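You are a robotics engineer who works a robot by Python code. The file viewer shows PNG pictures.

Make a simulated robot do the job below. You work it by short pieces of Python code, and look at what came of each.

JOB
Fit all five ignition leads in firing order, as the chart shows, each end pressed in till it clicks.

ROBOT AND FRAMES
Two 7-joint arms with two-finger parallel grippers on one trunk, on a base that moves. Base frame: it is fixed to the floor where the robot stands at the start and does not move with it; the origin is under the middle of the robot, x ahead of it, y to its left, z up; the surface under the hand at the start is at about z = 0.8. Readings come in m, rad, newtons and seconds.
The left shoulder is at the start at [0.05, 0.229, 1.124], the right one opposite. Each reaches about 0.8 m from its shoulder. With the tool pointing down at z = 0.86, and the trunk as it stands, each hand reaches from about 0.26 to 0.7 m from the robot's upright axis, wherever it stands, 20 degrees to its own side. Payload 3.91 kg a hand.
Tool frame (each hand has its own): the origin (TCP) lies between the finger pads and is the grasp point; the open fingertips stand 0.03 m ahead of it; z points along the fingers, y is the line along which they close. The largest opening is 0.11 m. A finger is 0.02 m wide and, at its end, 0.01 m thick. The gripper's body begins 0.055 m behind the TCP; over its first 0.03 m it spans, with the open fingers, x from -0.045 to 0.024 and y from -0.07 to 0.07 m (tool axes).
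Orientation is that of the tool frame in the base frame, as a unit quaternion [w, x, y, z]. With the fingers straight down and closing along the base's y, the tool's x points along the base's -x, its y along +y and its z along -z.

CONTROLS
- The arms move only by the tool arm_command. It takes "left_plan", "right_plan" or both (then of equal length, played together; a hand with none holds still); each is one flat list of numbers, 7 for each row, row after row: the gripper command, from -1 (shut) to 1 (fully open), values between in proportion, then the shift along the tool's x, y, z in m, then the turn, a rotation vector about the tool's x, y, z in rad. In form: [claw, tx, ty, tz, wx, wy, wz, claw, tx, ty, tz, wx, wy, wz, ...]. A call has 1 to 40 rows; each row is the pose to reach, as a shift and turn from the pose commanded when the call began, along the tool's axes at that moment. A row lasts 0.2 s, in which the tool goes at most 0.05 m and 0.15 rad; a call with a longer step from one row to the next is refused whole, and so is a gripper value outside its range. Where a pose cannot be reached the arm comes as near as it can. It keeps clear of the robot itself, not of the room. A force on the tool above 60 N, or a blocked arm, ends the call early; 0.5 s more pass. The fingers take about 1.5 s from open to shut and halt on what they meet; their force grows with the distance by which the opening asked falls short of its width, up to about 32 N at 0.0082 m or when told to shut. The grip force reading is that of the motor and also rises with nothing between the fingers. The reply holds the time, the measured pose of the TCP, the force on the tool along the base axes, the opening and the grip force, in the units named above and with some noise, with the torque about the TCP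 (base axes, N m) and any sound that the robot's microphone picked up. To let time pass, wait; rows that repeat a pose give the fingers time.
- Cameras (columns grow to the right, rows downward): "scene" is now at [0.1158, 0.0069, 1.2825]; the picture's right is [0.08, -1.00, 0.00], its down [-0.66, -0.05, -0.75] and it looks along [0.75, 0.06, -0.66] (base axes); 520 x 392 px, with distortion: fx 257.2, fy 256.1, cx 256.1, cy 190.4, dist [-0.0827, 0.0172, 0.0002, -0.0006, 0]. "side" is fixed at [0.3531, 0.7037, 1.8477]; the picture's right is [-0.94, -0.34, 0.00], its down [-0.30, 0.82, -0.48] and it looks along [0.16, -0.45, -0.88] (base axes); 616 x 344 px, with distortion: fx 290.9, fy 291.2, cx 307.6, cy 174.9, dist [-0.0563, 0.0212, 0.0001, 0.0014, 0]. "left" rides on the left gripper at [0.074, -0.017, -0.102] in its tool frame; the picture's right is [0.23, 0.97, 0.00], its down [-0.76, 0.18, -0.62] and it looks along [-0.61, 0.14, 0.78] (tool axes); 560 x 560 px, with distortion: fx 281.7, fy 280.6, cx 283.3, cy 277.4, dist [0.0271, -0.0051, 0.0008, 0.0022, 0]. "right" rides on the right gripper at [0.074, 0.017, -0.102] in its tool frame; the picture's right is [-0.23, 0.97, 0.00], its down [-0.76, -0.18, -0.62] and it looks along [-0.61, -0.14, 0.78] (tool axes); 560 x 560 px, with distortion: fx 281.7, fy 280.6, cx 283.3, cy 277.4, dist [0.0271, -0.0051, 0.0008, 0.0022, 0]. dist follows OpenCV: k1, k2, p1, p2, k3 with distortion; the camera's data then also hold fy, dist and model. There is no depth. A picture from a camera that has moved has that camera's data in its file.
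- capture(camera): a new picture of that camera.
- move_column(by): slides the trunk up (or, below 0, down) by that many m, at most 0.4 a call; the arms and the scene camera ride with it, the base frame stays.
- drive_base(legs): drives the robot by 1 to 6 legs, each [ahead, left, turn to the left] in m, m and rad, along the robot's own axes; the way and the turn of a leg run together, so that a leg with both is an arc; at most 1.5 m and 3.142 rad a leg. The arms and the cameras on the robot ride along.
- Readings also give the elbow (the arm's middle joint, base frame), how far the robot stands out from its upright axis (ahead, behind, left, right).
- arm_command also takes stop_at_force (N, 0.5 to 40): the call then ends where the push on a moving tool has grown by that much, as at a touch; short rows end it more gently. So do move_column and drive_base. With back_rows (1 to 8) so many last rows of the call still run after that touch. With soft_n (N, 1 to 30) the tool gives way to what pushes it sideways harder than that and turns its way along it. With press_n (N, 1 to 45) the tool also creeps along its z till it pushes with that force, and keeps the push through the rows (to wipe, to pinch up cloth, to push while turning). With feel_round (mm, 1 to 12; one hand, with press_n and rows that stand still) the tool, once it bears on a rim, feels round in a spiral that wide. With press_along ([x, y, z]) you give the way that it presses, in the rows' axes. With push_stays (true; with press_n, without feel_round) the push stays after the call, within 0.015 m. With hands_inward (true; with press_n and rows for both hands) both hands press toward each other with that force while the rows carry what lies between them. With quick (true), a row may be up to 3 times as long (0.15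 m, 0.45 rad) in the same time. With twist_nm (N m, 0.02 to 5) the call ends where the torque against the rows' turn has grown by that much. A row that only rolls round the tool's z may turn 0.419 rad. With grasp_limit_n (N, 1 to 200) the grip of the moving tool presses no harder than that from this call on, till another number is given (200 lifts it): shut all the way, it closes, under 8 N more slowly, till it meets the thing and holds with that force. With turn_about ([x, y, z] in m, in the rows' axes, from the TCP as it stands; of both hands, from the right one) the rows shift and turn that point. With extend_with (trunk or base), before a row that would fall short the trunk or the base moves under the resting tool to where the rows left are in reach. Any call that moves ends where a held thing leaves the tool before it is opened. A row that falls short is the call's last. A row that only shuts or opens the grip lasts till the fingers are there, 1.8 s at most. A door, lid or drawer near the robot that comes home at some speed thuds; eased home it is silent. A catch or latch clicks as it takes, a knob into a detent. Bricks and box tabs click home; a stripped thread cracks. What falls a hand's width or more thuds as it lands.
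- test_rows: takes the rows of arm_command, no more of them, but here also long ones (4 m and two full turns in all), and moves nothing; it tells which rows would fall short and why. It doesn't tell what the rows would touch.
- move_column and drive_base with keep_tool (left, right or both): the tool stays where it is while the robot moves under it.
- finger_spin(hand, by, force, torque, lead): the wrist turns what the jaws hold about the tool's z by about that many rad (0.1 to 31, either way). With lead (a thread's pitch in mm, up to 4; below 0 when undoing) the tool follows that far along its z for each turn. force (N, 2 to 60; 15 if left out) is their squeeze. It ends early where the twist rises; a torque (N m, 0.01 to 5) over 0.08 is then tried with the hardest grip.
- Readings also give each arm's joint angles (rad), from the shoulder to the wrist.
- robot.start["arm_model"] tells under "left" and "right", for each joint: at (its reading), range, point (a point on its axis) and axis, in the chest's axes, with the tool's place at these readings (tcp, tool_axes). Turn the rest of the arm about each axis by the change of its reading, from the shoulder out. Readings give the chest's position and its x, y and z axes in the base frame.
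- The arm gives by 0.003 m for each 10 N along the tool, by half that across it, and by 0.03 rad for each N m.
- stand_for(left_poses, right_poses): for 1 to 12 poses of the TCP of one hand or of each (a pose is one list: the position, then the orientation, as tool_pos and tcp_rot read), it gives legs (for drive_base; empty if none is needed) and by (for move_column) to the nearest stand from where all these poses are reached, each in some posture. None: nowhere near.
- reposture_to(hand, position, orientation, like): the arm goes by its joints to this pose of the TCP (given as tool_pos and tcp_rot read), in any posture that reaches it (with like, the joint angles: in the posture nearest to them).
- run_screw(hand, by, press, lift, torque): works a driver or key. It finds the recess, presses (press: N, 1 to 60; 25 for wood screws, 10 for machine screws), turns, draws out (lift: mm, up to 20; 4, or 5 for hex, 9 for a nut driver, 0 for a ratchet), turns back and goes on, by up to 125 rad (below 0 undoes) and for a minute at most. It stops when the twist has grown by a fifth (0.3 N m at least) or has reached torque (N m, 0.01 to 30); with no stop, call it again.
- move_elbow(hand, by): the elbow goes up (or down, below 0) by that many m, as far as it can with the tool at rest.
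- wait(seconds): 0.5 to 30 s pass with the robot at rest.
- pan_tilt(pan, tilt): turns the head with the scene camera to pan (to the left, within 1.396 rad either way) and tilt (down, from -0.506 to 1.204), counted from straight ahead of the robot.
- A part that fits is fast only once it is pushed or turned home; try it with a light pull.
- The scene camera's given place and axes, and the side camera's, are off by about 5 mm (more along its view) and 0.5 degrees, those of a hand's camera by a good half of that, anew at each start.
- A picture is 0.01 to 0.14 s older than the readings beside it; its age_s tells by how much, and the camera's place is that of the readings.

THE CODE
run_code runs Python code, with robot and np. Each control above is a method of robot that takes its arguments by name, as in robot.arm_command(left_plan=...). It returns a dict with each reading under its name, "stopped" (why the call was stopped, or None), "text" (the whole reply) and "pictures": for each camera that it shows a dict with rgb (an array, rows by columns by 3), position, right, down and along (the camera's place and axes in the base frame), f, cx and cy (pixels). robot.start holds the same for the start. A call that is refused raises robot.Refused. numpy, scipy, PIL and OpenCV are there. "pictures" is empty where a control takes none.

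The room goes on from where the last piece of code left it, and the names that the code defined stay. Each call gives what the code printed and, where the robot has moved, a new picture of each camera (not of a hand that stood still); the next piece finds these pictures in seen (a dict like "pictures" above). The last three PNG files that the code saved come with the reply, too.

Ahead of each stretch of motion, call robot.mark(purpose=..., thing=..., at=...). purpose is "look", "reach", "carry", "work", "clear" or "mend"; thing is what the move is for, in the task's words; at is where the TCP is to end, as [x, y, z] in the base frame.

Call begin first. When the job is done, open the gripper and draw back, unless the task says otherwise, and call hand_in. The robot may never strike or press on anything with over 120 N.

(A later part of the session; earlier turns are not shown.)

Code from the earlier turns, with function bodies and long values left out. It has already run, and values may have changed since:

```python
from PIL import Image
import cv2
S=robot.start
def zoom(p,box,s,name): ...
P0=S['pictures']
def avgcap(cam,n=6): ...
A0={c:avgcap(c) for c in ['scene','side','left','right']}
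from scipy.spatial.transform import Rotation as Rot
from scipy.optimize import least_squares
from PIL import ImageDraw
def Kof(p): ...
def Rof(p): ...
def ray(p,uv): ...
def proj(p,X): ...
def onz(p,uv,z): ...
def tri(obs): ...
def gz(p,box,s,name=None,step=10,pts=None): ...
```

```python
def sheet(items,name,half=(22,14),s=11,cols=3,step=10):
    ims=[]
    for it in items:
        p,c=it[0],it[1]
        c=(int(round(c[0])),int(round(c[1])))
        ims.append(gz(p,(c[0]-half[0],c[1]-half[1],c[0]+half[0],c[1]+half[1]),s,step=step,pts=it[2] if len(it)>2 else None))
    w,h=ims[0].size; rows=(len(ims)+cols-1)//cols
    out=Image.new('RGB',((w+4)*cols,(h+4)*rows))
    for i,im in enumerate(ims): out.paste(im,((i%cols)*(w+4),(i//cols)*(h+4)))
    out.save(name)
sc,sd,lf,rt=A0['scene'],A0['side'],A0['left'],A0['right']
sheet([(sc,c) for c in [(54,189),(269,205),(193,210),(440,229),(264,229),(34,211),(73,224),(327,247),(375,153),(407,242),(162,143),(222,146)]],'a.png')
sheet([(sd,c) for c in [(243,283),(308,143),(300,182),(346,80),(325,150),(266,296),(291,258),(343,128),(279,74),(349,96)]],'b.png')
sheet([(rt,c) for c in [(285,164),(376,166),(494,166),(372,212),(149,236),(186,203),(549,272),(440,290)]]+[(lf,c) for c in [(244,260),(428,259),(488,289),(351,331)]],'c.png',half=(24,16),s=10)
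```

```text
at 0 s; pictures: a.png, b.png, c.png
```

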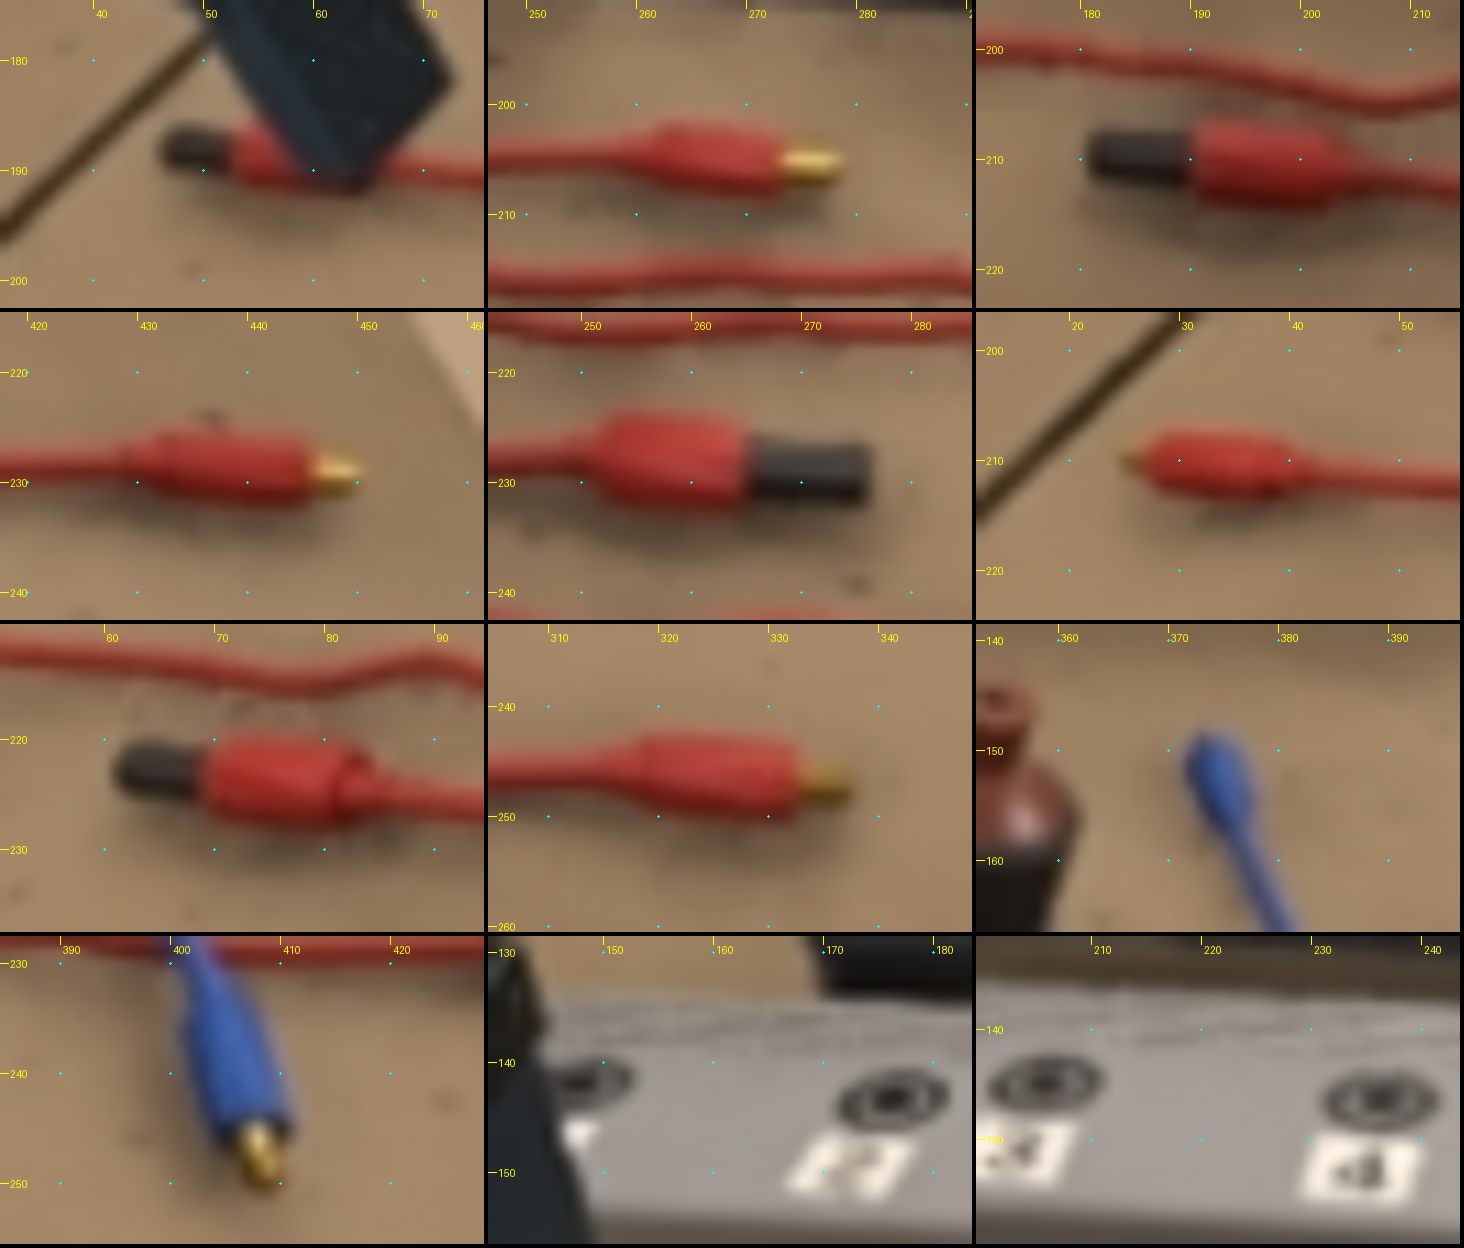

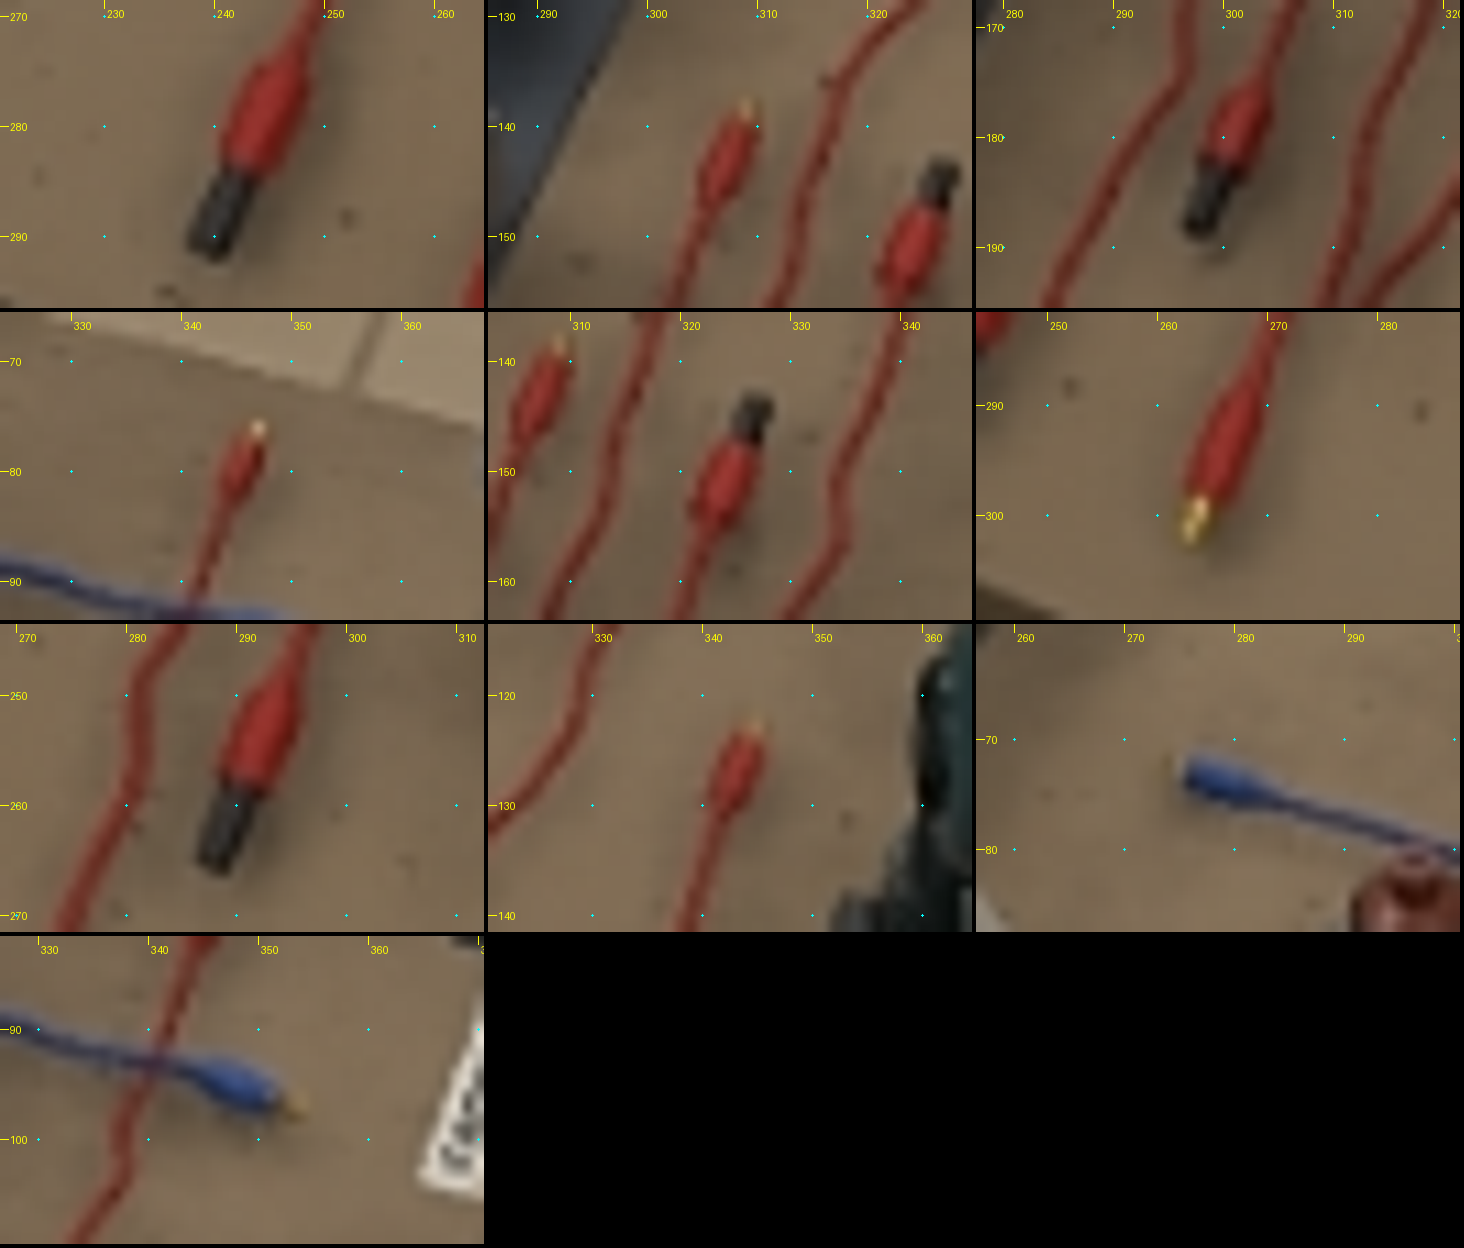

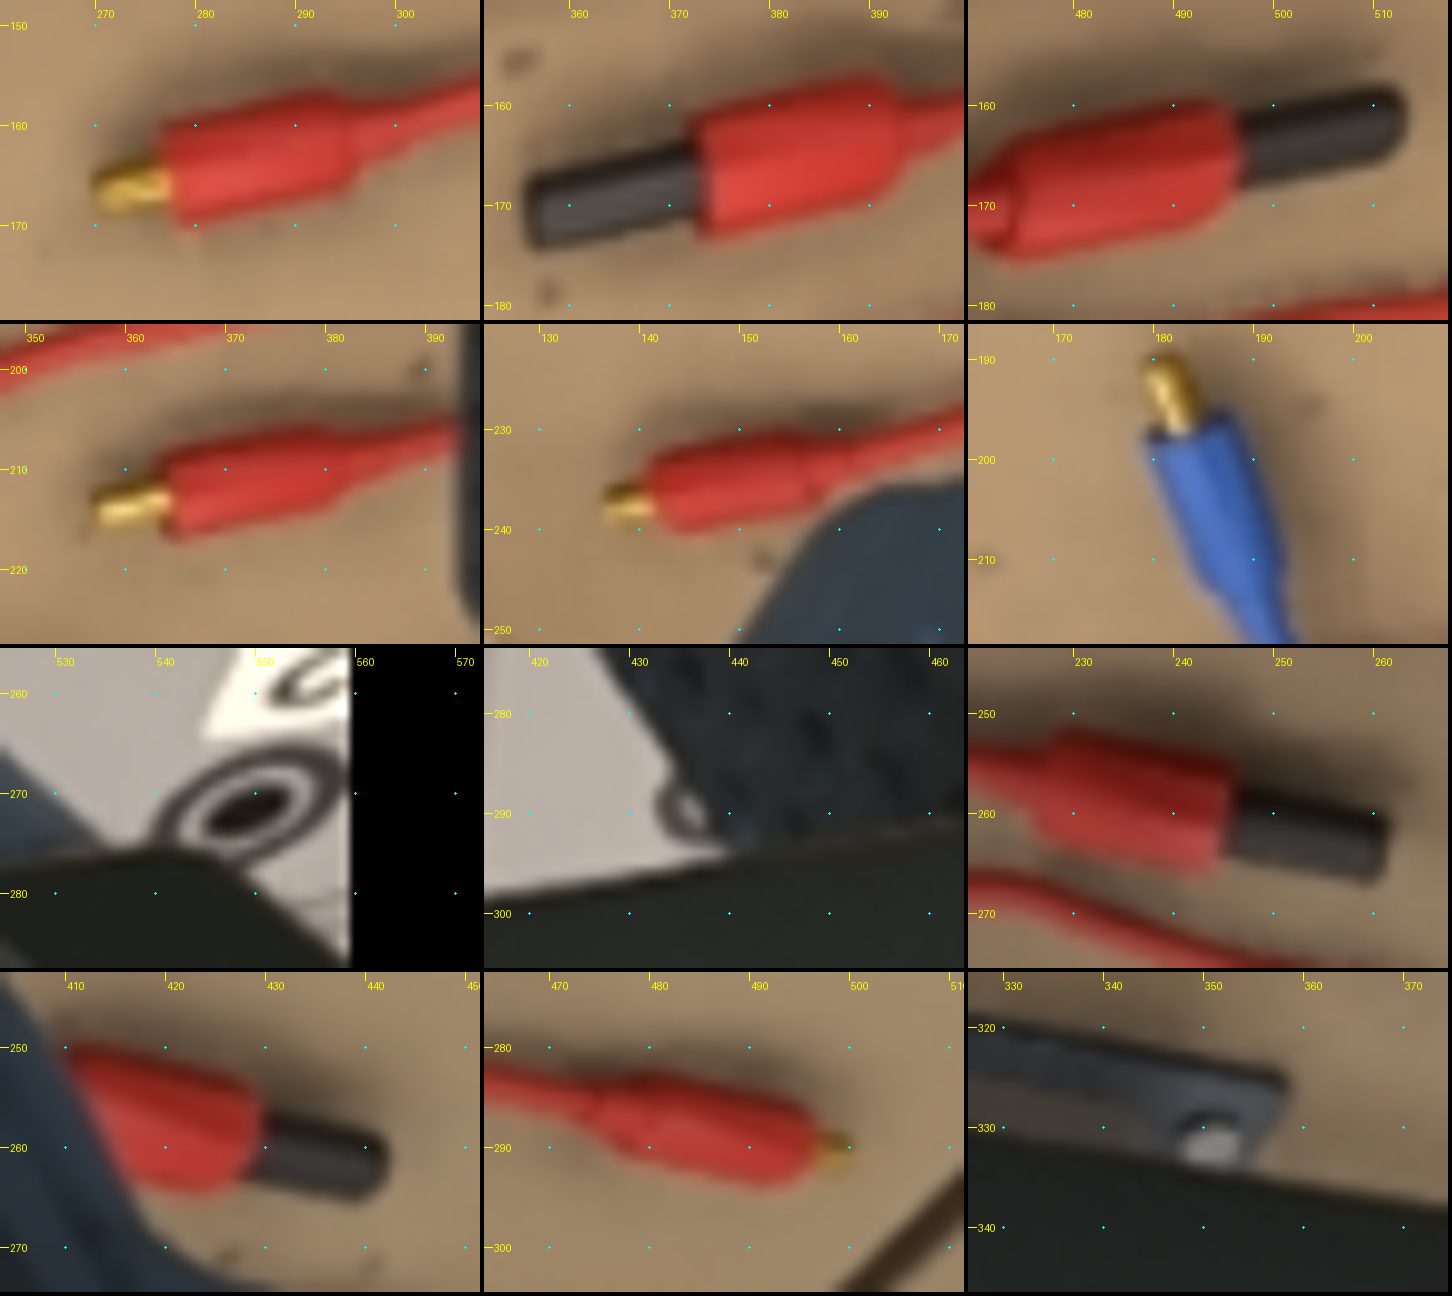

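```python
VIEWS={'sc0':('scene',sc),'sd0':('side',sd),'lf0':('left',lf),'rt0':('right',rt)}
OBS=[]
def add(v,d,sig=0.4):
    for k,uv in d.items(): OBS.append((v,k,np.array(uv,float),sig))
add('sc0',dict(T1=(284.2,139.9),T3=(303.6,141.0),TC=(294.4,141.7),T2=(284.1,150.1),T4=(304.3,151.3),CO=(353.9,145.3),bFR=(364.3,190.0),P1=(147.8,141.9),P2=(176.3,143.4),P3=(205.8,145.0),P4=(236.2,146.6)),.3)
add('sd0',dict(T1=(273.8,111.5),T3=(279.2,102.6),TC=(281.8,106.6),T2=(285.4,115.0),T4=(290.5,105.6),CO=(296.2,81.5),bFR=(311,94.7),P1=(236.1,195.6),P2=(246.8,175.5),P3=(257.0,157.0),P4=(266.6,139.4),bFL=(245.1,226.2)),.3)
add('rt0',dict(T4=(338.7,298.2),T2=(368.3,293.6),bFR=(246.8,271.0),P2=(549.3,271.5)),.3)
add('lf0',dict(bFL=(350.7,332)))
add('sc0',dict(Ak=(47,188),Ab=(278.8,205.2),Bk=(181.3,209.7),Bb=(450,229),Ck=(276.3,229.4),Cb=(24.8,210),Dk=(62.2,222.8),Db=(337.5,247.6),Un=(408.7,249.8)),.6)
add('sd0',dict(Ak=(239.3,291.3),Ab=(309.2,137.6),Bk=(297.6,188.3),Bb=(347.2,75.5),Ck=(327,143.7),Cb=(262.9,302.2),Dk=(287.8,265.4),Db=(345,122.3),Un=(354.2,97.2)),.6)
add('rt0',dict(Ab=(356.6,214.1),Bk=(511.5,161.7),Bb=(136.6,237.7),Ck=(356.3,170.8),Db=(269.7,166.7),Un=(180.6,190.3)),.6)
add('lf0',dict(Bk=(261.1,263.5),Cb=(499.8,290.8),Dk=(440.5,262.3)),.6)
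CAMS=['scene','side','left','right']
CAL={c:np.zeros(6) for c in CAMS}
def corr(p,c,cal=None):
    x=(cal or CAL)[c]; R=Rof(p); q=dict(p)
    q['position']=np.array(p['position'])+R@x[:3]
    R2=R@Rot.from_rotvec(x[3:]).as_matrix()
    q['right'],q['down'],q['along']=R2.T; return q
def fproj(p,X):
    c=(np.array(X)-p['position'])@np.array([p['right'],p['down'],p['along']]).T
    x,y=c[...,0]/c[...,2],c[...,1]/c[...,2]; k1,k2,p1,p2,k3=p['dist']; r=x*x+y*y
    g=1+k1*r+k2*r*r+k3*r**3
    return np.stack([p['f']*(x*g+2*p1*x*y+p2*(r+2*x*x))+p['cx'],p['fy']*(y*g+p1*(r+2*y*y)+2*p2*x*y)+p['cy']],-1)
PT={}
def BA(extra=None,verbose=True):
    names=sorted({o[1] for o in OBS})
    X0=[tri([(corr(VIEWS[v][1],VIEWS[v][0]),uv) for v,k,uv,s in OBS if k==n])[0] for n in names]
    x0=np.concatenate([CAL[c] for c in CAMS]+X0)
    def unp(x): return {c:x[6*i:6*i+6] for i,c in enumerate(CAMS)},{n:x[24+3*i:27+3*i] for i,n in enumerate(names)}
    def res(x):
        cal,P=unp(x); r=[]
        V={v:corr(p,c,cal) for v,(c,p) in VIEWS.items()}
        for v,k,uv,s in OBS: r+=list((fproj(V[v],P[k])-uv)/s)
        for c in CAMS:
            m=1 if c in('scene','side') else .55
            r+=list(cal[c]/(m*np.array([.003,.003,.005,.005,.005,.005])))
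        if extra: r+=list(extra(P))
        return np.array(r)
    so=least_squares(res,x0,x_scale=1e-3,loss='soft_l1',f_scale=2)
    cal,P=unp(so.x); CAL.update(cal); PT.update(P)
    cov=np.linalg.inv(so.jac.T@so.jac); sg=np.sqrt(np.diag(cov))
    if verbose:
        for c in CAMS: print(c,CAL[c])
        for i,n in enumerate(names): print(n,P[n],sg[24+3*i:27+3*i])
        r=so.fun[:2*len(OBS)].reshape(-1,2)
        print('rms',np.sqrt((r**2).mean()),[(o[0],o[1],np.round(q*o[3],1)) for o,q in zip(OBS,r) if np.abs(q).max()>2])
def ex(P):
    r=[]
    for g in (['T1','T2','T3','T4'],['P1','P2','P3','P4'],['bFR','bFL']):
        r+=[(P[n][2]-P[g[0]][2])/.0003 for n in g[1:]]
    for g in (['Ak','Bk','Ck','Dk'],['Ab','Bb','Cb','Db']):
        r+=[(P[n][2]-P[g[0]][2])/.001 for n in g[1:]]
    r+=list((P['P1']-2*P['P2']+P['P3'])/.0002)+list((P['P2']-2*P['P3']+P['P4'])/.0002)
    r+=list((P['T1']+P['T4']-2*P['TC'])[:2]/.0002)+list((P['T2']+P['T3']-2*P['TC'])[:2]/.0002)
    a=(P['T1']-P['T4'])[:2];b=(P['T2']-P['T3'])[:2]
    r+=list((np.array([-a[1],a[0]])-b)/.0003)
    return r
BA(ex)
```

```text
scene [-0.     -0.0002 -0.0002 -0.0053  0.0007 -0.0016]
side [ 0.0017  0.0001  0.0004 -0.      0.0042  0.002 ]
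left [ 0.0005 -0.0005 -0.0007  0.0006  0.0012 -0.0016]
right [-0.      0.001   0.0019 -0.0022 -0.0006  0.0031]
Ab [ 0.5953 -0.0145  0.8077] [0.003  0.0018 0.0036]
Ak [0.6078 0.663  0.8098] [0.0032 0.0037 0.0034]
Bb [ 0.5448 -0.443   0.8078] [0.0031 0.0039 0.0037]
Bk [0.5581 0.2352 0.8098] [0.0025 0.0017 0.0034]
CO [ 0.7283 -0.2093  0.9206] [0.0038 0.0025 0.0033]
Cb [0.5194 0.6668 0.8077] [0.0026 0.0037 0.0035]
Ck [ 0.5129 -0.0098  0.8097] [0.0025 0.0017 0.0035]
Db [ 0.4724 -0.1498  0.8076] [0.0025 0.0021 0.0037]
Dk [0.4855 0.527  0.8097] [0.0024 0.0029 0.0034]
P1 [0.7396 0.376  0.8956] [0.0032 0.0022 0.003 ]
P2 [0.7377 0.2881 0.8956] [0.0031 0.0019 0.003 ]
P3 [0.7358 0.2001 0.8956] [0.0031 0.0017 0.003 ]
P4 [0.7339 0.1121 0.8956] [0.0032 0.0017 0.003 ]
T1 [ 0.7588 -0.0226  0.9092] [0.0034 0.0017 0.003 ]
T2 [ 0.705  -0.0216  0.9092] [0.0031 0.0016 0.003 ]
T3 [ 0.7578 -0.0764  0.9091] [0.0034 0.0018 0.003 ]
T4 [ 0.704  -0.0754  0.9092] [0.0031 0.0017 0.003 ]
TC [ 0.7314 -0.049   0.921 ] [0.0032 0.0017 0.003 ]
Un [ 0.4753 -0.3135  0.8079] [0.003  0.0035 0.0052]
bFL [0.6867 0.448  0.8109] [0.0033 0.0024 0.0036]
bFR [ 0.673  -0.2551  0.8109] [0.0034 0.0026 0.0036]
rms 0.3624735740365572 []
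at 0 s; pictures: none, as the robot has not moved
```

```python
def top(p,z,xr,yr,res,name=None,grid=0.05):
    xs=np.arange(xr[1],xr[0],-res); ys=np.arange(yr[1],yr[0],-res)
    X=np.stack(list(np.meshgrid(xs,ys,indexing='ij'))+[np.full((len(xs),len(ys)),z)],-1)
    uv=fproj(p,X).astype(np.float32)
    c=(X-p['position'])@np.array([p['right'],p['down'],p['along']]).T
    uv[(c[...,2]<=0)|(np.hypot(c[...,0],c[...,1])>1.7*c[...,2])]=-10
    im=Image.fromarray(cv2.remap(p['rgb'],uv[...,0],uv[...,1],cv2.INTER_CUBIC)); d=ImageDraw.Draw(im)
    for gx in np.arange(np.ceil(xr[0]/grid),xr[1]/grid)*grid:
        v=(xr[1]-gx)/res; d.text((1,v-5),'%.3f'%gx,fill='yellow')
        for gy in np.arange(np.ceil(yr[0]/grid),yr[1]/grid)*grid:
            u=(yr[1]-gy)/res; d.point([(u,v),(u+1,v),(u-1,v),(u,v+1),(u,v-1)],fill='cyan')
    for gy in np.arange(np.ceil(yr[0]/grid),yr[1]/grid)*grid:
        d.text(((yr[1]-gy)/res-12,1),'%.3f'%gy,fill='yellow')
    if name: im.save(name)
    return im
csc,csd,clf,crt=[corr(A0[c],c) for c in CAMS]
top(csc,0.806,(0.33,0.95),(-0.6,0.8),0.0009,'a.png')
top(csd,0.806,(0.33,1.1),(-0.6,0.8),0.0009,'b.png')
# chart corners
for n,a,b in [('chartTL',(173.5,24.5),(153.5,118)),('chartTR',(315.5,26.5),(221,39)),('chartBL',(172.5,126),(219.5,176)),('chartBR',(307,132),(266,96)),('stand R',(311,135.5),(269,97))]:
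    print(n,tri([(csc,a),(csd,b)]))
z=.8085
for n,a in [('Db tip',(269.7,166.7)),('Db front',(277.2,165.3)),('Db back',(294.5,161.7)),('w',(284.2,158.2)),('w',(286.3,168.8)),('Ck tip',(356.3,170.8)),('Ck front',(373.5,167)),('back',(391.5,163.2)),('w',(381,158.6)),('w',(383.6,171.6)),('w',(363.5,165.2)),('w',(365.2,173.2))]:
    print(n,onz(crt,a,z))
print(onz(csc,(373.8,150.8),z),onz(csc,(375.2,156.5),z),onz(csd,(275.5,73),z))
```

```text
chartTL (array([0.9825, 0.3241, 1.1669]), [array([ 0.4, -0.6]), array([0.1, 0.7])])
chartTR (array([ 0.9752, -0.093 ,  1.1612]), [array([-1.3,  1.4]), array([ 0.1, -1.4])])
chartBL (array([0.8296, 0.3283, 0.9034]), [array([ 0.2, -0.2]), array([0.1, 0.2])])
chartBR (array([ 0.8262, -0.0938,  0.9034]), [array([ 0.6, -0.6]), array([0. , 0.6])])
stand R (array([ 0.8179, -0.1044,  0.8941]), [array([-0.1,  0.1]), array([-0. , -0.1])])
Db tip [ 0.4725 -0.1498  0.8085]
Db front [ 0.4732 -0.137   0.8085]
Db back [ 0.4743 -0.1077  0.8085]
w [ 0.4649 -0.1231  0.8085]
w [ 0.4823 -0.1235  0.8085]
Ck tip [ 0.5134 -0.0094  0.8085]
Ck front [0.5139 0.0189 0.8085]
back [0.5148 0.0479 0.8085]
w [0.5031 0.0312 0.8085]
w [0.5257 0.0351 0.8085]
w [0.507  0.0029 0.8085]
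w [0.521  0.0049 0.8085]
[ 0.8893 -0.34    0.8085] [ 0.8536 -0.3352  0.8085] [ 0.8942 -0.339   0.8085]
at 0 s; pictures: a.png, b.png
```

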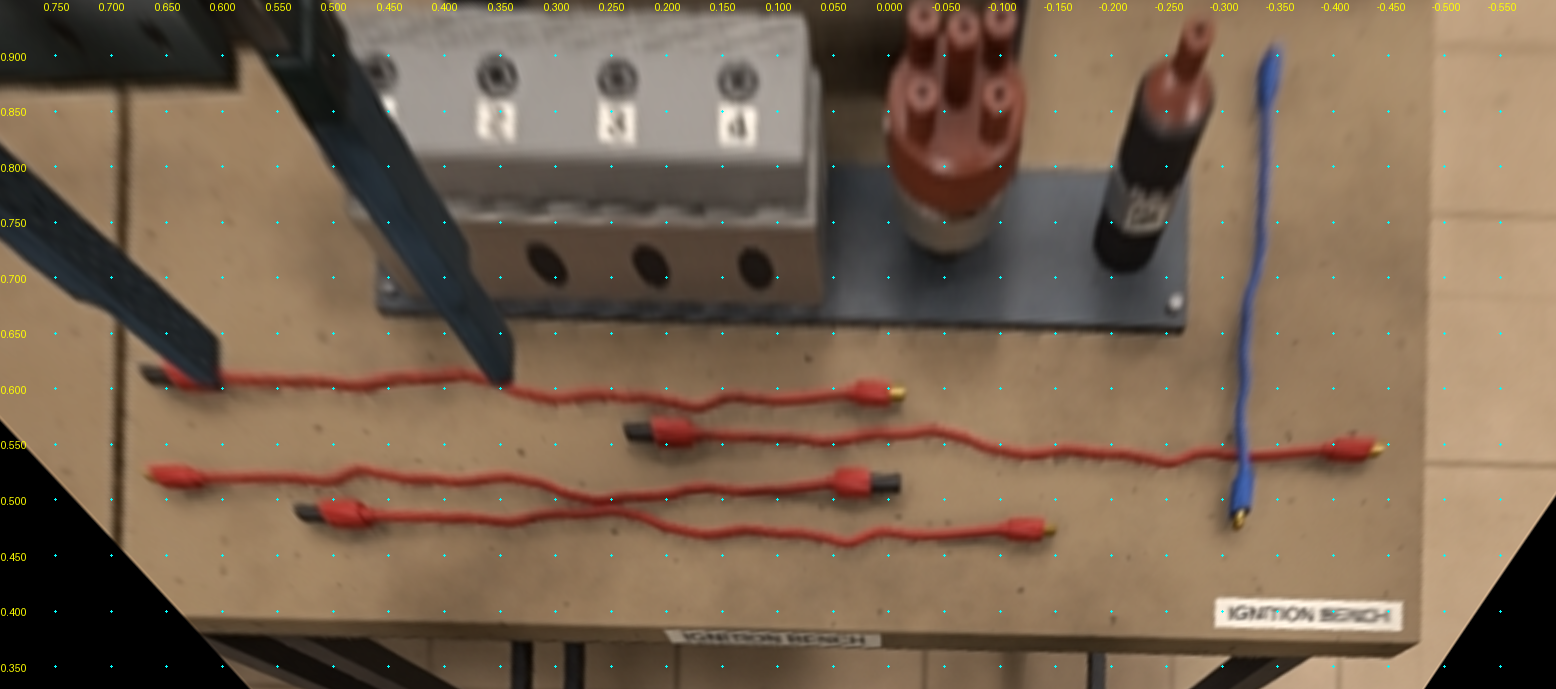

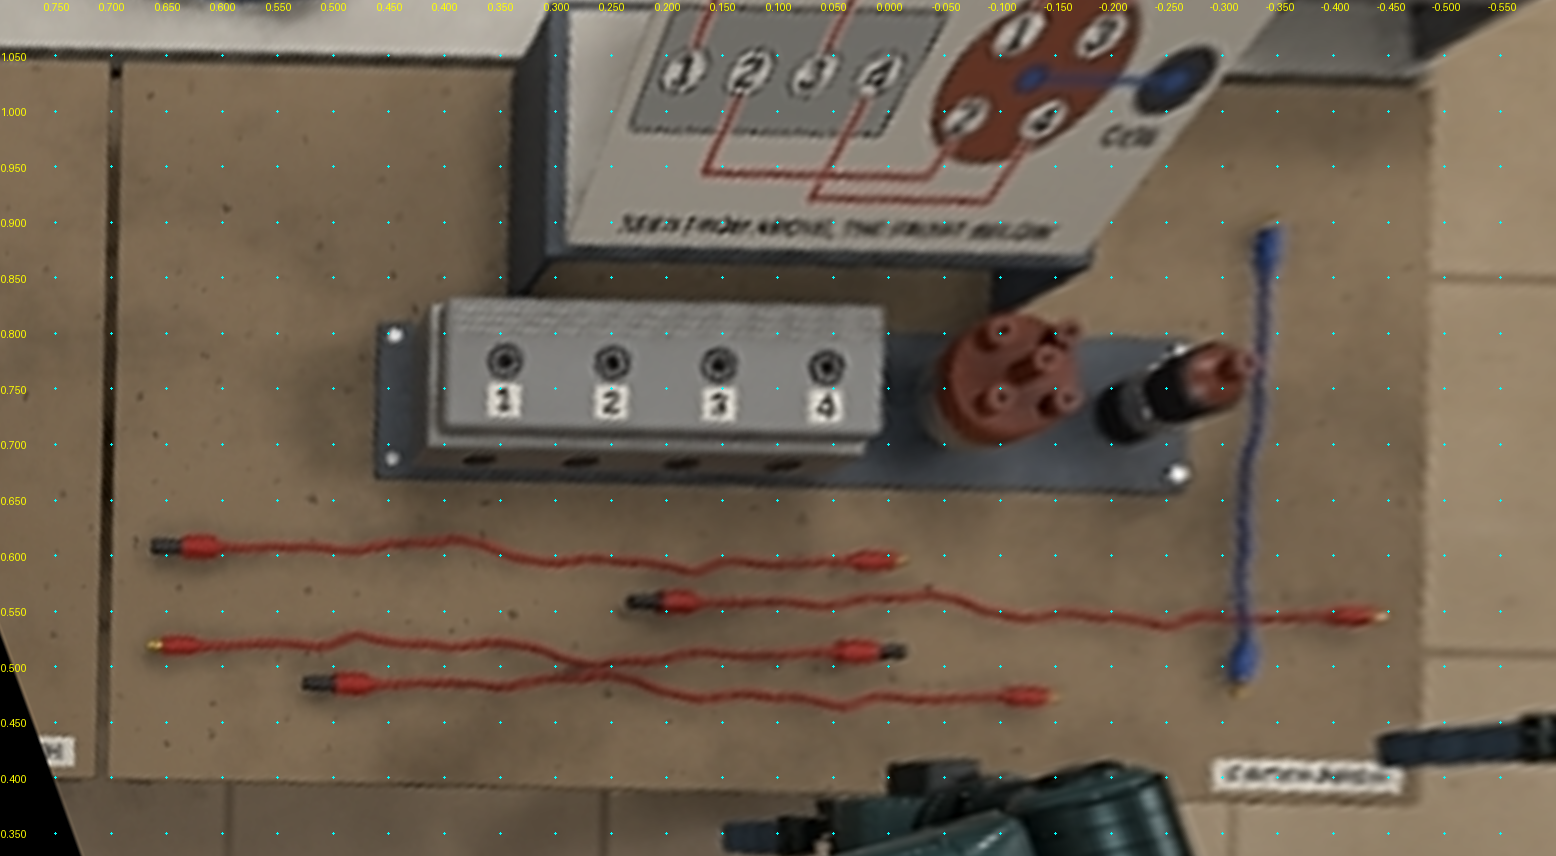

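```python
for i in range(4):
    r=robot.capture(camera='left'); print([k for k in r.keys()],r['pictures']['left']['position'],r['pictures']['left']['along'])
AM=S['arm_model']
def FK(h,q,full=False):
    m=AM[h]; R=np.eye(3); t=np.zeros(3); pts=[]
    for i in range(7):
        p=np.array(m['point'][i]); a=np.array(m['axis'][i]); a=a/np.linalg.norm(a)
        pts.append(R@p+t)
        Ri=cv2.Rodrigues(a*(q[i]-m['at'][i]))[0]
        t=R@(p-Ri@p)+t; R=R@Ri
    P=R@np.array(m['tcp'])+t; Rt=R@np.array(m['tool_axes']).T
    return (P,Rt,pts) if full else (P,Rt)
def IK(h,P,R,chest,q0=None,w=0.002):
    m=AM[h]; rg=np.array(m['range']); mid=rg.mean(1); hw=(rg[:,1]-rg[:,0])/2
    q0=np.clip(np.array(m['at'] if q0 is None else q0),rg[:,0]+.02,rg[:,1]-.02)
    def f(q):
        p,r=FK(h,q); return np.r_[p+chest-P,.2*cv2.Rodrigues(r.T@R)[0].ravel(),w*((q-mid)/hw)**3]
    so=least_squares(f,q0,bounds=(rg[:,0],rg[:,1]),max_nfev=60)
    return so.x,np.linalg.norm(so.fun[:6]),np.min(hw-np.abs(so.x-mid))
Z=np.array([0,0,1.])
def unit(v): v=np.array(v,float); return v/np.linalg.norm(v)
def frame(a,u,th):
    # a: plug axis (to tip); u: side on which the hand is
    x=np.sin(th)*a+np.cos(th)*u; z=np.cos(th)*a-np.sin(th)*u
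    return np.array([x,np.cross(z,x),z]).T
CT=np.array([-.01,0,.03])
LEN={'b':.013,'k':.028}; RAD={'b':.0085,'k':.011}
ZT=0.80
def pickpose(tip,a,kind,th,clear=.001,back=.020):
    a=unit([a[0],a[1],0]); R=frame(a,Z,th)
    c=np.array(tip)-a*(LEN[kind]+back); c[2]=ZT+clear
    return c-R@CT,R
def tip_t(kind,th,clear=.001,back=.020):
    at=np.array([np.sin(th),0,np.cos(th)]); ut=np.array([np.cos(th),0,-np.sin(th)])
    return CT+(RAD[kind]-clear)*ut+(LEN[kind]+back)*at
def inspose(X,az,th,tt):
    R=frame(-Z,-np.array([np.cos(az),np.sin(az),0]),th); return np.array(X)-R@tt,R
D=np.deg2rad
def survey(chest,th):
    print('chest',chest,'th',np.rad2deg(th))
    L=[('left','Ak',pickpose(PT['Ak'],(0,1,0),'k',th)),('right','Ab',pickpose(PT['Ab'],(0,-1,0),'b',th)),
       ('left','Dk',pickpose(PT['Dk'],(0,1,0),'k',th)),('right','Db',pickpose(PT['Db'],(0,-1,0),'b',th)),
       ('left','Bk',pickpose(PT['Bk'],(0,1,0),'k',th)),('right','Bb',pickpose(PT['Bb'],(0,-1,0),'b',th)),
       ('left','Cb',pickpose(PT['Cb'],(0,1,0),'b',th)),('right','Ck',pickpose(PT['Ck'],(0,-1,0),'k',th)),
       ('right','Uf',pickpose([.905,-.34,.8],(1,0,0),'b',th)),('right','Un',pickpose(PT['Un'],(-1,0,0),'b',th))]
    for n in ['P1','P2','P3','P4']: L.append(('left',n,inspose(PT[n]-.028*Z,D(-30),th,tip_t('k',th))))
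    for n in ['T1','T3','T4','T2','TC','CO']: L.append(('right',n,inspose(PT[n]-.013*Z,D(20),th,tip_t('b',th))))
    for h,n,(P,R) in L:
        q,e,mg=IK(h,P,R,np.array(chest)); print(h,n,np.round(q,2),'err %.4f margin %.2f'%(e,mg))
survey([.08,.12,1.124],D(50))
```

```text
['stopped', 'text', 'taken', 'pictures'] [0.2774 0.2082 1.1988] [ 0.6077  0.1403 -0.7818]
['stopped', 'text', 'taken', 'pictures'] [0.2774 0.2082 1.1988] [ 0.6077  0.1403 -0.7818]
['stopped', 'text', 'taken', 'pictures'] [0.2774 0.2082 1.1988] [ 0.6077  0.1403 -0.7818]
['stopped', 'text', 'taken', 'pictures'] [0.2774 0.2082 1.1988] [ 0.6077  0.1403 -0.7818]
chest [0.08, 0.12, 1.124] th 50.0
left Ak [ 1.72  0.74 -2.57  1.63 -2.36  1.29 -3.  ] err 0.1383 margin 0.00
right Ab [ 1.78 -0.09 -2.4   1.47 -1.57  1.4  -3.  ] err 0.0873 margin 0.00
left Dk [ 1.85  0.56 -2.57  2.04 -1.97  1.48 -3.  ] err 0.0615 margin 0.00
right Db [ 1.93  0.16 -2.57  1.97 -1.6   1.31 -3.  ] err 0.0317 margin 0.00
left Bk [ 1.7  -0.1  -2.24  1.45 -1.57  1.56 -3.  ] err 0.0720 margin 0.00
right Bb [ 1.71  0.88 -2.57  1.75 -2.43  1.39 -3.  ] err 0.1353 margin 0.00
left Cb [ 1.73  0.88 -2.57  1.84 -2.37  1.47 -3.  ] err 0.1258 margin 0.00
right Ck [ 1.67 -0.04 -2.18  1.56 -1.57  1.65 -3.  ] err 0.0487 margin 0.00
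right Uf [ 1.3   0.41 -1.45  0.13 -1.34  0.56 -0.44] err 0.0487 margin 0.10
right Un [ 1.27  0.82 -1.52  0.93 -1.57  1.99 -3.  ] err 0.0075 margin 0.00
left P1 [ 1.71  0.9  -2.03  1.48 -1.57  0.36 -3.  ] err 0.0077 margin 0.00
left P2 [ 1.6   0.77 -1.85  1.51 -1.9   0.48 -2.68] err 0.0000 margin 0.32
left P3 [ 1.58  0.58 -1.82  1.5  -2.12  0.57 -2.38] err 0.0000 margin 0.62
left P4 [ 1.57  0.35 -1.81  1.4  -2.22  0.65 -2.21] err 0.0000 margin 0.65
right T1 [ 1.57  0.66 -1.77  1.49 -2.17  0.66 -2.31] err 0.0000 margin 0.69
right T3 [ 1.58  0.77 -1.78  1.49 -2.06  0.59 -2.46] err 0.0000 margin 0.54
right T4 [ 1.51  0.91 -1.68  1.75 -2.24  0.71 -2.33] err 0.0000 margin 0.63
right T2 [ 1.51  0.78 -1.68  1.74 -2.33  0.79 -2.19] err 0.0000 margin 0.54
right TC [ 1.57  0.79 -1.73  1.63 -2.18  0.7  -2.32] err 0.0000 margin 0.68
right CO [ 1.49  1.08 -1.61  1.51 -1.72  0.59 -2.99] err 0.0001 margin 0.01
at 0 s; pictures: none, as the robot has not moved
```

```python
import time
SG=-1
def frame(a,u,th,s=None):
    s=SG if s is None else s
    x=s*(np.sin(th)*a+np.cos(th)*u); z=np.cos(th)*a-np.sin(th)*u
    return np.array([x,np.cross(z,x),z]).T
def axes_t(th,s=None):
    s=SG if s is None else s
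    return np.array([s*np.sin(th),0,np.cos(th)]),np.array([s*np.cos(th),0,-np.sin(th)]),np.array([-.01*s,0,.03])
def pickpose(tip,a,kind,th,clear=.001,back=.020,s=None):
    a=unit([a[0],a[1],0]); R=frame(a,Z,th,s)
    c=np.array(tip,float)-a*(LEN[kind]+back); c[2]=ZT+clear
    return c-R@axes_t(th,s)[2],R
def tip_t(kind,th,clear=.001,back=.020,s=None):
    at,ut,ct=axes_t(th,s)
    return ct+(RAD[kind]-clear)*ut+(LEN[kind]+back)*at
def inspose(X,az,th,tt,s=None):
    R=frame(-Z,-np.array([np.cos(az),np.sin(az),0]),th,s); return np.array(X)-R@tt,R
def IKm(h,P,R,chest):
    best=None
    for q0 in ([1.2,.6,-1.1,1.5,-1.2,1.3,0],[1.2,.6,-1.1,1.5,0,-.5,0],[.8,.5,-.5,1.5,1,-1,0]):
        q,e,m=IK(h,P,R,np.array(chest),q0)
        sc_=e*50-m
        if best is None or sc_<best[0]: best=(sc_,q,e,m)
    return best[1:]
def survey(chest,th,azl=-30,azr=20):
    print('chest',chest,'th',np.rad2deg(th))
    L=[('left','Ak',pickpose(PT['Ak'],(0,1,0),'k',th)),('right','Ab',pickpose(PT['Ab'],(0,-1,0),'b',th)),
       ('left','Dk',pickpose(PT['Dk'],(0,1,0),'k',th)),('right','Db',pickpose(PT['Db'],(0,-1,0),'b',th)),
       ('left','Bk',pickpose(PT['Bk'],(0,1,0),'k',th)),('right','Bb',pickpose(PT['Bb'],(0,-1,0),'b',th)),
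       ('left','Cb',pickpose(PT['Cb'],(0,1,0),'b',th)),('right','Ck',pickpose(PT['Ck'],(0,-1,0),'k',th)),
       ('right','Uf',pickpose([.905,-.34,.8],(1,0,0),'b',th)),('right','Un',pickpose(PT['Un'],(-1,0,0),'b',th))]
    for n in ['P1','P2','P3','P4']: L.append(('left',n,inspose(PT[n]-.028*Z,D(azl),th,tip_t('k',th))))
    for n in ['T1','T3','T4','T2','TC','CO']: L.append(('right',n,inspose(PT[n]-.013*Z,D(azr),th,tip_t('b',th))))
    for h,n,(P,R) in L:
        q,e,mg=IK(h,P,R,np.array(chest),[1.2,.6,-1.1,1.5,-1.2,1.3,0]); print(h,n,np.round(q,2),'err %.4f margin %.2f'%(e,mg))
survey([.08,.15,1.124],D(60))
survey([.08,.15,1.20],D(60))
```

```text
chest [0.08, 0.15, 1.124] th 59.99999999999999
left Ak [ 1.46  0.88 -1.82  1.28 -2.03  1.47 -1.06] err 0.0000 margin 0.54
right Ab [ 1.56  0.15 -2.01  1.23 -1.68  1.62 -0.48] err 0.0000 margin 0.39
left Dk [ 1.57  0.9  -2.    1.94 -1.98  1.64 -0.46] err 0.0000 margin 0.37
right Db [ 1.63  0.71 -2.08  1.97 -1.86  1.63 -0.26] err 0.0000 margin 0.38
left Bk [ 1.54 -0.07 -1.98  1.15 -1.61  1.68 -0.35] err 0.0000 margin 0.33
right Bb [ 1.34  1.18 -1.67  1.41 -2.12  1.41 -1.2 ] err 0.0000 margin 0.59
left Cb [ 1.38  1.18 -1.73  1.68 -2.13  1.53 -0.96] err 0.0000 margin 0.48
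right Ck [ 1.64  0.18 -2.07  1.57 -1.6   1.6  -0.18] err 0.0000 margin 0.40
right Uf [ 1.37  0.52 -1.78  0.41 -1.57  0.58 -3.  ] err 0.0868 margin 0.00
right Un [ 1.48  0.94 -1.88  1.04 -1.37  1.73  0.08] err 0.0000 margin 0.28
left P1 [ 1.07  0.91 -1.19  1.52 -1.93  0.49  0.07] err 0.0000 margin 0.93
left P2 [ 1.01  0.72 -1.09  1.57 -2.3   0.64  0.36] err 0.0000 margin 0.56
left P3 [ 1.08  0.53 -1.21  1.54 -2.52  0.71  0.62] err 0.0000 margin 0.34
left P4 [ 1.25  0.33 -1.45  1.42 -2.64  0.72  0.93] err 0.0000 margin 0.23
right T1 [ 1.07  0.73 -1.13  1.56 -2.46  0.7   0.61] err 0.0000 margin 0.40
right T3 [ 1.04  0.84 -1.09  1.55 -2.31  0.63  0.45] err 0.0000 margin 0.55
right T4 [ 0.8   0.9  -0.84  1.79 -2.42  0.75  0.49] err 0.0000 margin 0.44
right T2 [ 0.86  0.79 -0.93  1.81 -2.57  0.84  0.63] err 0.0000 margin 0.30
right TC [ 0.99  0.84 -1.03  1.69 -2.43  0.74  0.57] err 0.0000 margin 0.43
right CO [ 1.07  1.14 -1.15  1.51 -1.74  0.47 -0.04] err 0.0000 margin 1.00
chest [0.08, 0.15, 1.2] th 59.99999999999999
left Ak [ 1.28  0.8  -1.78  1.13 -2.08  1.34 -1.04] err 0.0000 margin 0.67
right Ab [ 1.36  0.11 -1.95  1.07 -1.84  1.57 -0.51] err 0.0000 margin 0.44
left Dk [ 1.34  0.84 -1.94  1.8  -2.12  1.55 -0.44] err 0.0000 margin 0.45
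right Db [ 1.39  0.67 -2.03  1.83 -2.03  1.57 -0.26] err 0.0000 margin 0.43
left Bk [ 1.32 -0.11 -1.93  0.98 -1.81  1.64 -0.39] err 0.0000 margin 0.29
right Bb [ 1.17  1.08 -1.66  1.26 -2.16  1.26 -1.15] err 0.0000 margin 0.70
left Cb [ 1.19  1.09 -1.71  1.54 -2.21  1.39 -0.91] err 0.0000 margin 0.62
right Ck [ 1.41  0.16 -2.04  1.44 -1.79  1.58 -0.2 ] err 0.0000 margin 0.43
right Uf [ 1.25  0.48 -1.77  0.35 -1.57  0.46 -3.  ] err 0.1017 margin 0.00
right Un [ 1.26  0.84 -1.77  0.86 -1.43  1.63  0.01] err 0.0000 margin 0.38
left P1 [ 0.9   0.83 -1.12  1.4  -1.93  0.38 -0.06] err 0.0000 margin 0.93
left P2 [ 0.75  0.59 -0.88  1.45 -2.37  0.58  0.15] err 0.0000 margin 0.50
left P3 [ 0.79  0.41 -0.95  1.42 -2.63  0.65  0.38] err 0.0000 margin 0.23
left P4 [ 0.99  0.26 -1.27  1.3  -2.8   0.64  0.78] err 0.0000 margin 0.06
right T1 [ 0.79  0.61 -0.89  1.45 -2.58  0.63  0.44] err 0.0000 margin 0.29
right T3 [ 0.75  0.69 -0.81  1.44 -2.4   0.59  0.25] err 0.0000 margin 0.46
right T4 [ 0.48  0.69 -0.55  1.68 -2.51  0.72  0.23] err 0.0000 margin 0.35
right T2 [ 0.57  0.64 -0.71  1.7  -2.68  0.75  0.44] err 0.0001 margin 0.18
right TC [ 0.7   0.71 -0.81  1.6  -2.55  0.67  0.41] err 0.0000 margin 0.32
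right CO [ 0.92  1.07 -1.15  1.41 -1.71  0.33 -0.15] err 0.0000 margin 1.10
at 0 s; pictures: none, as the robot has not moved
```

```python
TH=D(55); BACK=.022
H=['left','right']
ST={k:v for k,v in S.items() if k not in('pictures','arm_model')}
def q2R(q): return Rot.from_quat([q[1],q[2],q[3],q[0]]).as_matrix()
def R2q(R): q=Rot.from_matrix(R).as_quat(); return [q[3],q[0],q[1],q[2]]
def meas(h): return np.array(ST[h+'_tool_pos'],float),q2R(ST[h+'_tcp_rot'])
CLAW={'left':1.,'right':1.}
def claw(w): return float(np.clip(2*w/.11-1,-1,1))
LOG=[]
def upd(r,show=True,hands=H):
    ST.update({k:v for k,v in r.items() if k!='pictures'}); LOG.append({k:v for k,v in r.items() if k!='pictures'})
    if show:
        known=tuple(k+':' for k in S.keys())
        print('t',r.get('t'),'stopped:',r['stopped'],'|',' / '.join(l for l in r['text'].split('\n') if not l.startswith(known)))
        for h in hands: print(' ',h,'p',np.array(ST[h+'_tool_pos']),'F',np.array(ST[h+'_ft_force']),'T',np.array(ST[h+'_torque']),'w',ST[h+'_width'],'g',ST[h+'_finger_force'],'q',np.round(ST[h+'_joint angles'],2))
    return r
pl=pickpose(PT['Ak'],(0,1,0),'k',TH,back=BACK); pr=pickpose(PT['Ab'],(0,-1,0),'b',TH,back=BACK)
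robot.mark(purpose='reach',thing='ignition lead for cylinder 1',at=[float(x) for x in pl[0]])
r=upd(robot.drive_base(legs=[[0.08,0.15,0]]))
print(r['robot x, y, heading'],r['chest position'],r['chest axes'])
```

```text
t 2.1 stopped: None | 
  left p [0.4296 0.3756 1.0973] F [0.  0.  0.4] T [-0.02 -0.01  0.  ] w 0.11 g 0.0 q [ 1.67  0.95 -1.1   2.09 -1.22  2.01 -1.92]
  right p [0.482  0.0409 1.1933] F [ 0.4 -0.1  0. ] T [ 0.   -0.01 -0.01] w 0.1101 g 0.1 q [ 2.11  0.51 -1.44  1.6  -1.06  1.93 -1.92]
[0.0779, 0.15, -0.002] [0.0799, 0.1495, 1.1245] [[1.0, 0.0014, 0.0001], [-0.0014, 1.0, 0.0005], [-0.0001, -0.0005, 1.0]]
at 2 s; pictures: scene, right, left, side
```

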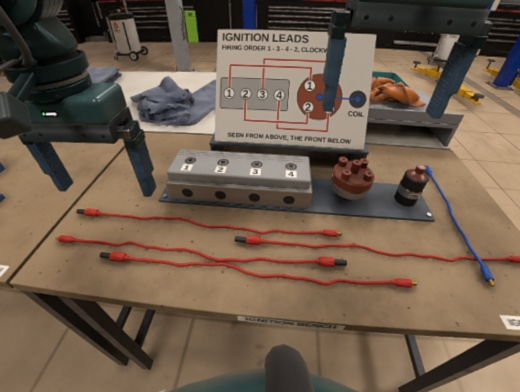

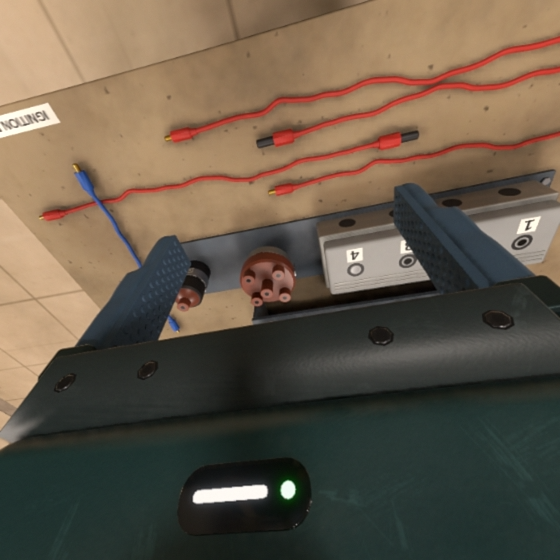

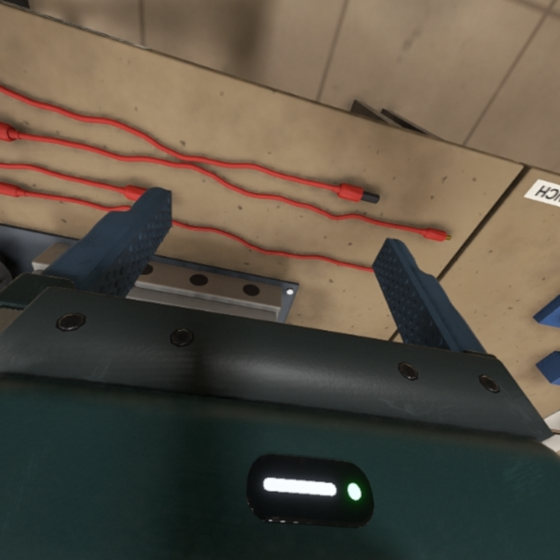

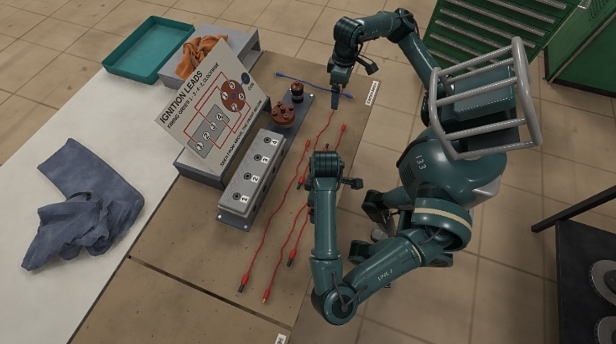

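```python
A1={c:avgcap(c,4) for c in CAMS}
def check(p,c,names,name,half=(12,9),s=16,cols=4,step=5):
    q=corr(p,c); it=[]
    for n in names:
        uv=fproj(q,PT[n]); print(c,n,np.round(uv,1)); it.append((p,uv,[uv]))
    sheet(it,name,half,s,cols,step)
check(A1['scene'],'scene',['P1','P2','P3','P4','T1','T3','T2','T4','TC','CO','bFR','bFL','Ak','Ab','Dk','Db'],'a.png')
check(A1['right'],'right',['P1','P3','P4','T1','T3','T2','T4','TC','CO','bFL','Ab','Db','Bk','Ck','Bb','Un'],'b.png')
check(A1['left'],'left',['bFL','Dk','Cb'],'c.png')
```

```text
scene P1 [190.  159.6]
scene P2 [222.6 161.5]
scene P3 [256.2 163.5]
scene P4 [290.4 165.6]
scene T1 [342.8 158.5]
scene T3 [363.6 159.9]
scene T2 [346.2 171. ]
scene T4 [368.4 172.5]
scene TC [356.4 161.4]
scene CO [420.5 165.9]
scene bFR [428.4 213.5]
scene bFL [164.4 195. ]
scene Ak [ 77.  210.8]
scene Ab [341.5 232.7]
scene Dk [100.3 254.1]
scene Db [416.3 282.8]
right P1 [520.9 242.8]
right P3 [406.9 261.4]
right P4 [355.  269.9]
right T1 [284.2 298. ]
right T3 [256.2 302.4]
right T2 [277.7 275.9]
right T4 [248. 281.]
right TC [266.3 294.1]
right CO [182.4 307.6]
right bFL [544.6 182.1]
right Ab [267.4 193.2]
right Db [164.  138.7]
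right Bk [416.4 134.6]
right Ck [256.6 144.2]
right Bb [ 38.8 218.1]
right Un [ 74.1 164.7]
left bFL [289.3 291.5]
left Dk [377.2 198.6]
left Cb [450.4 237.4]
at 2 s; pictures: a.png, b.png, c.png
```

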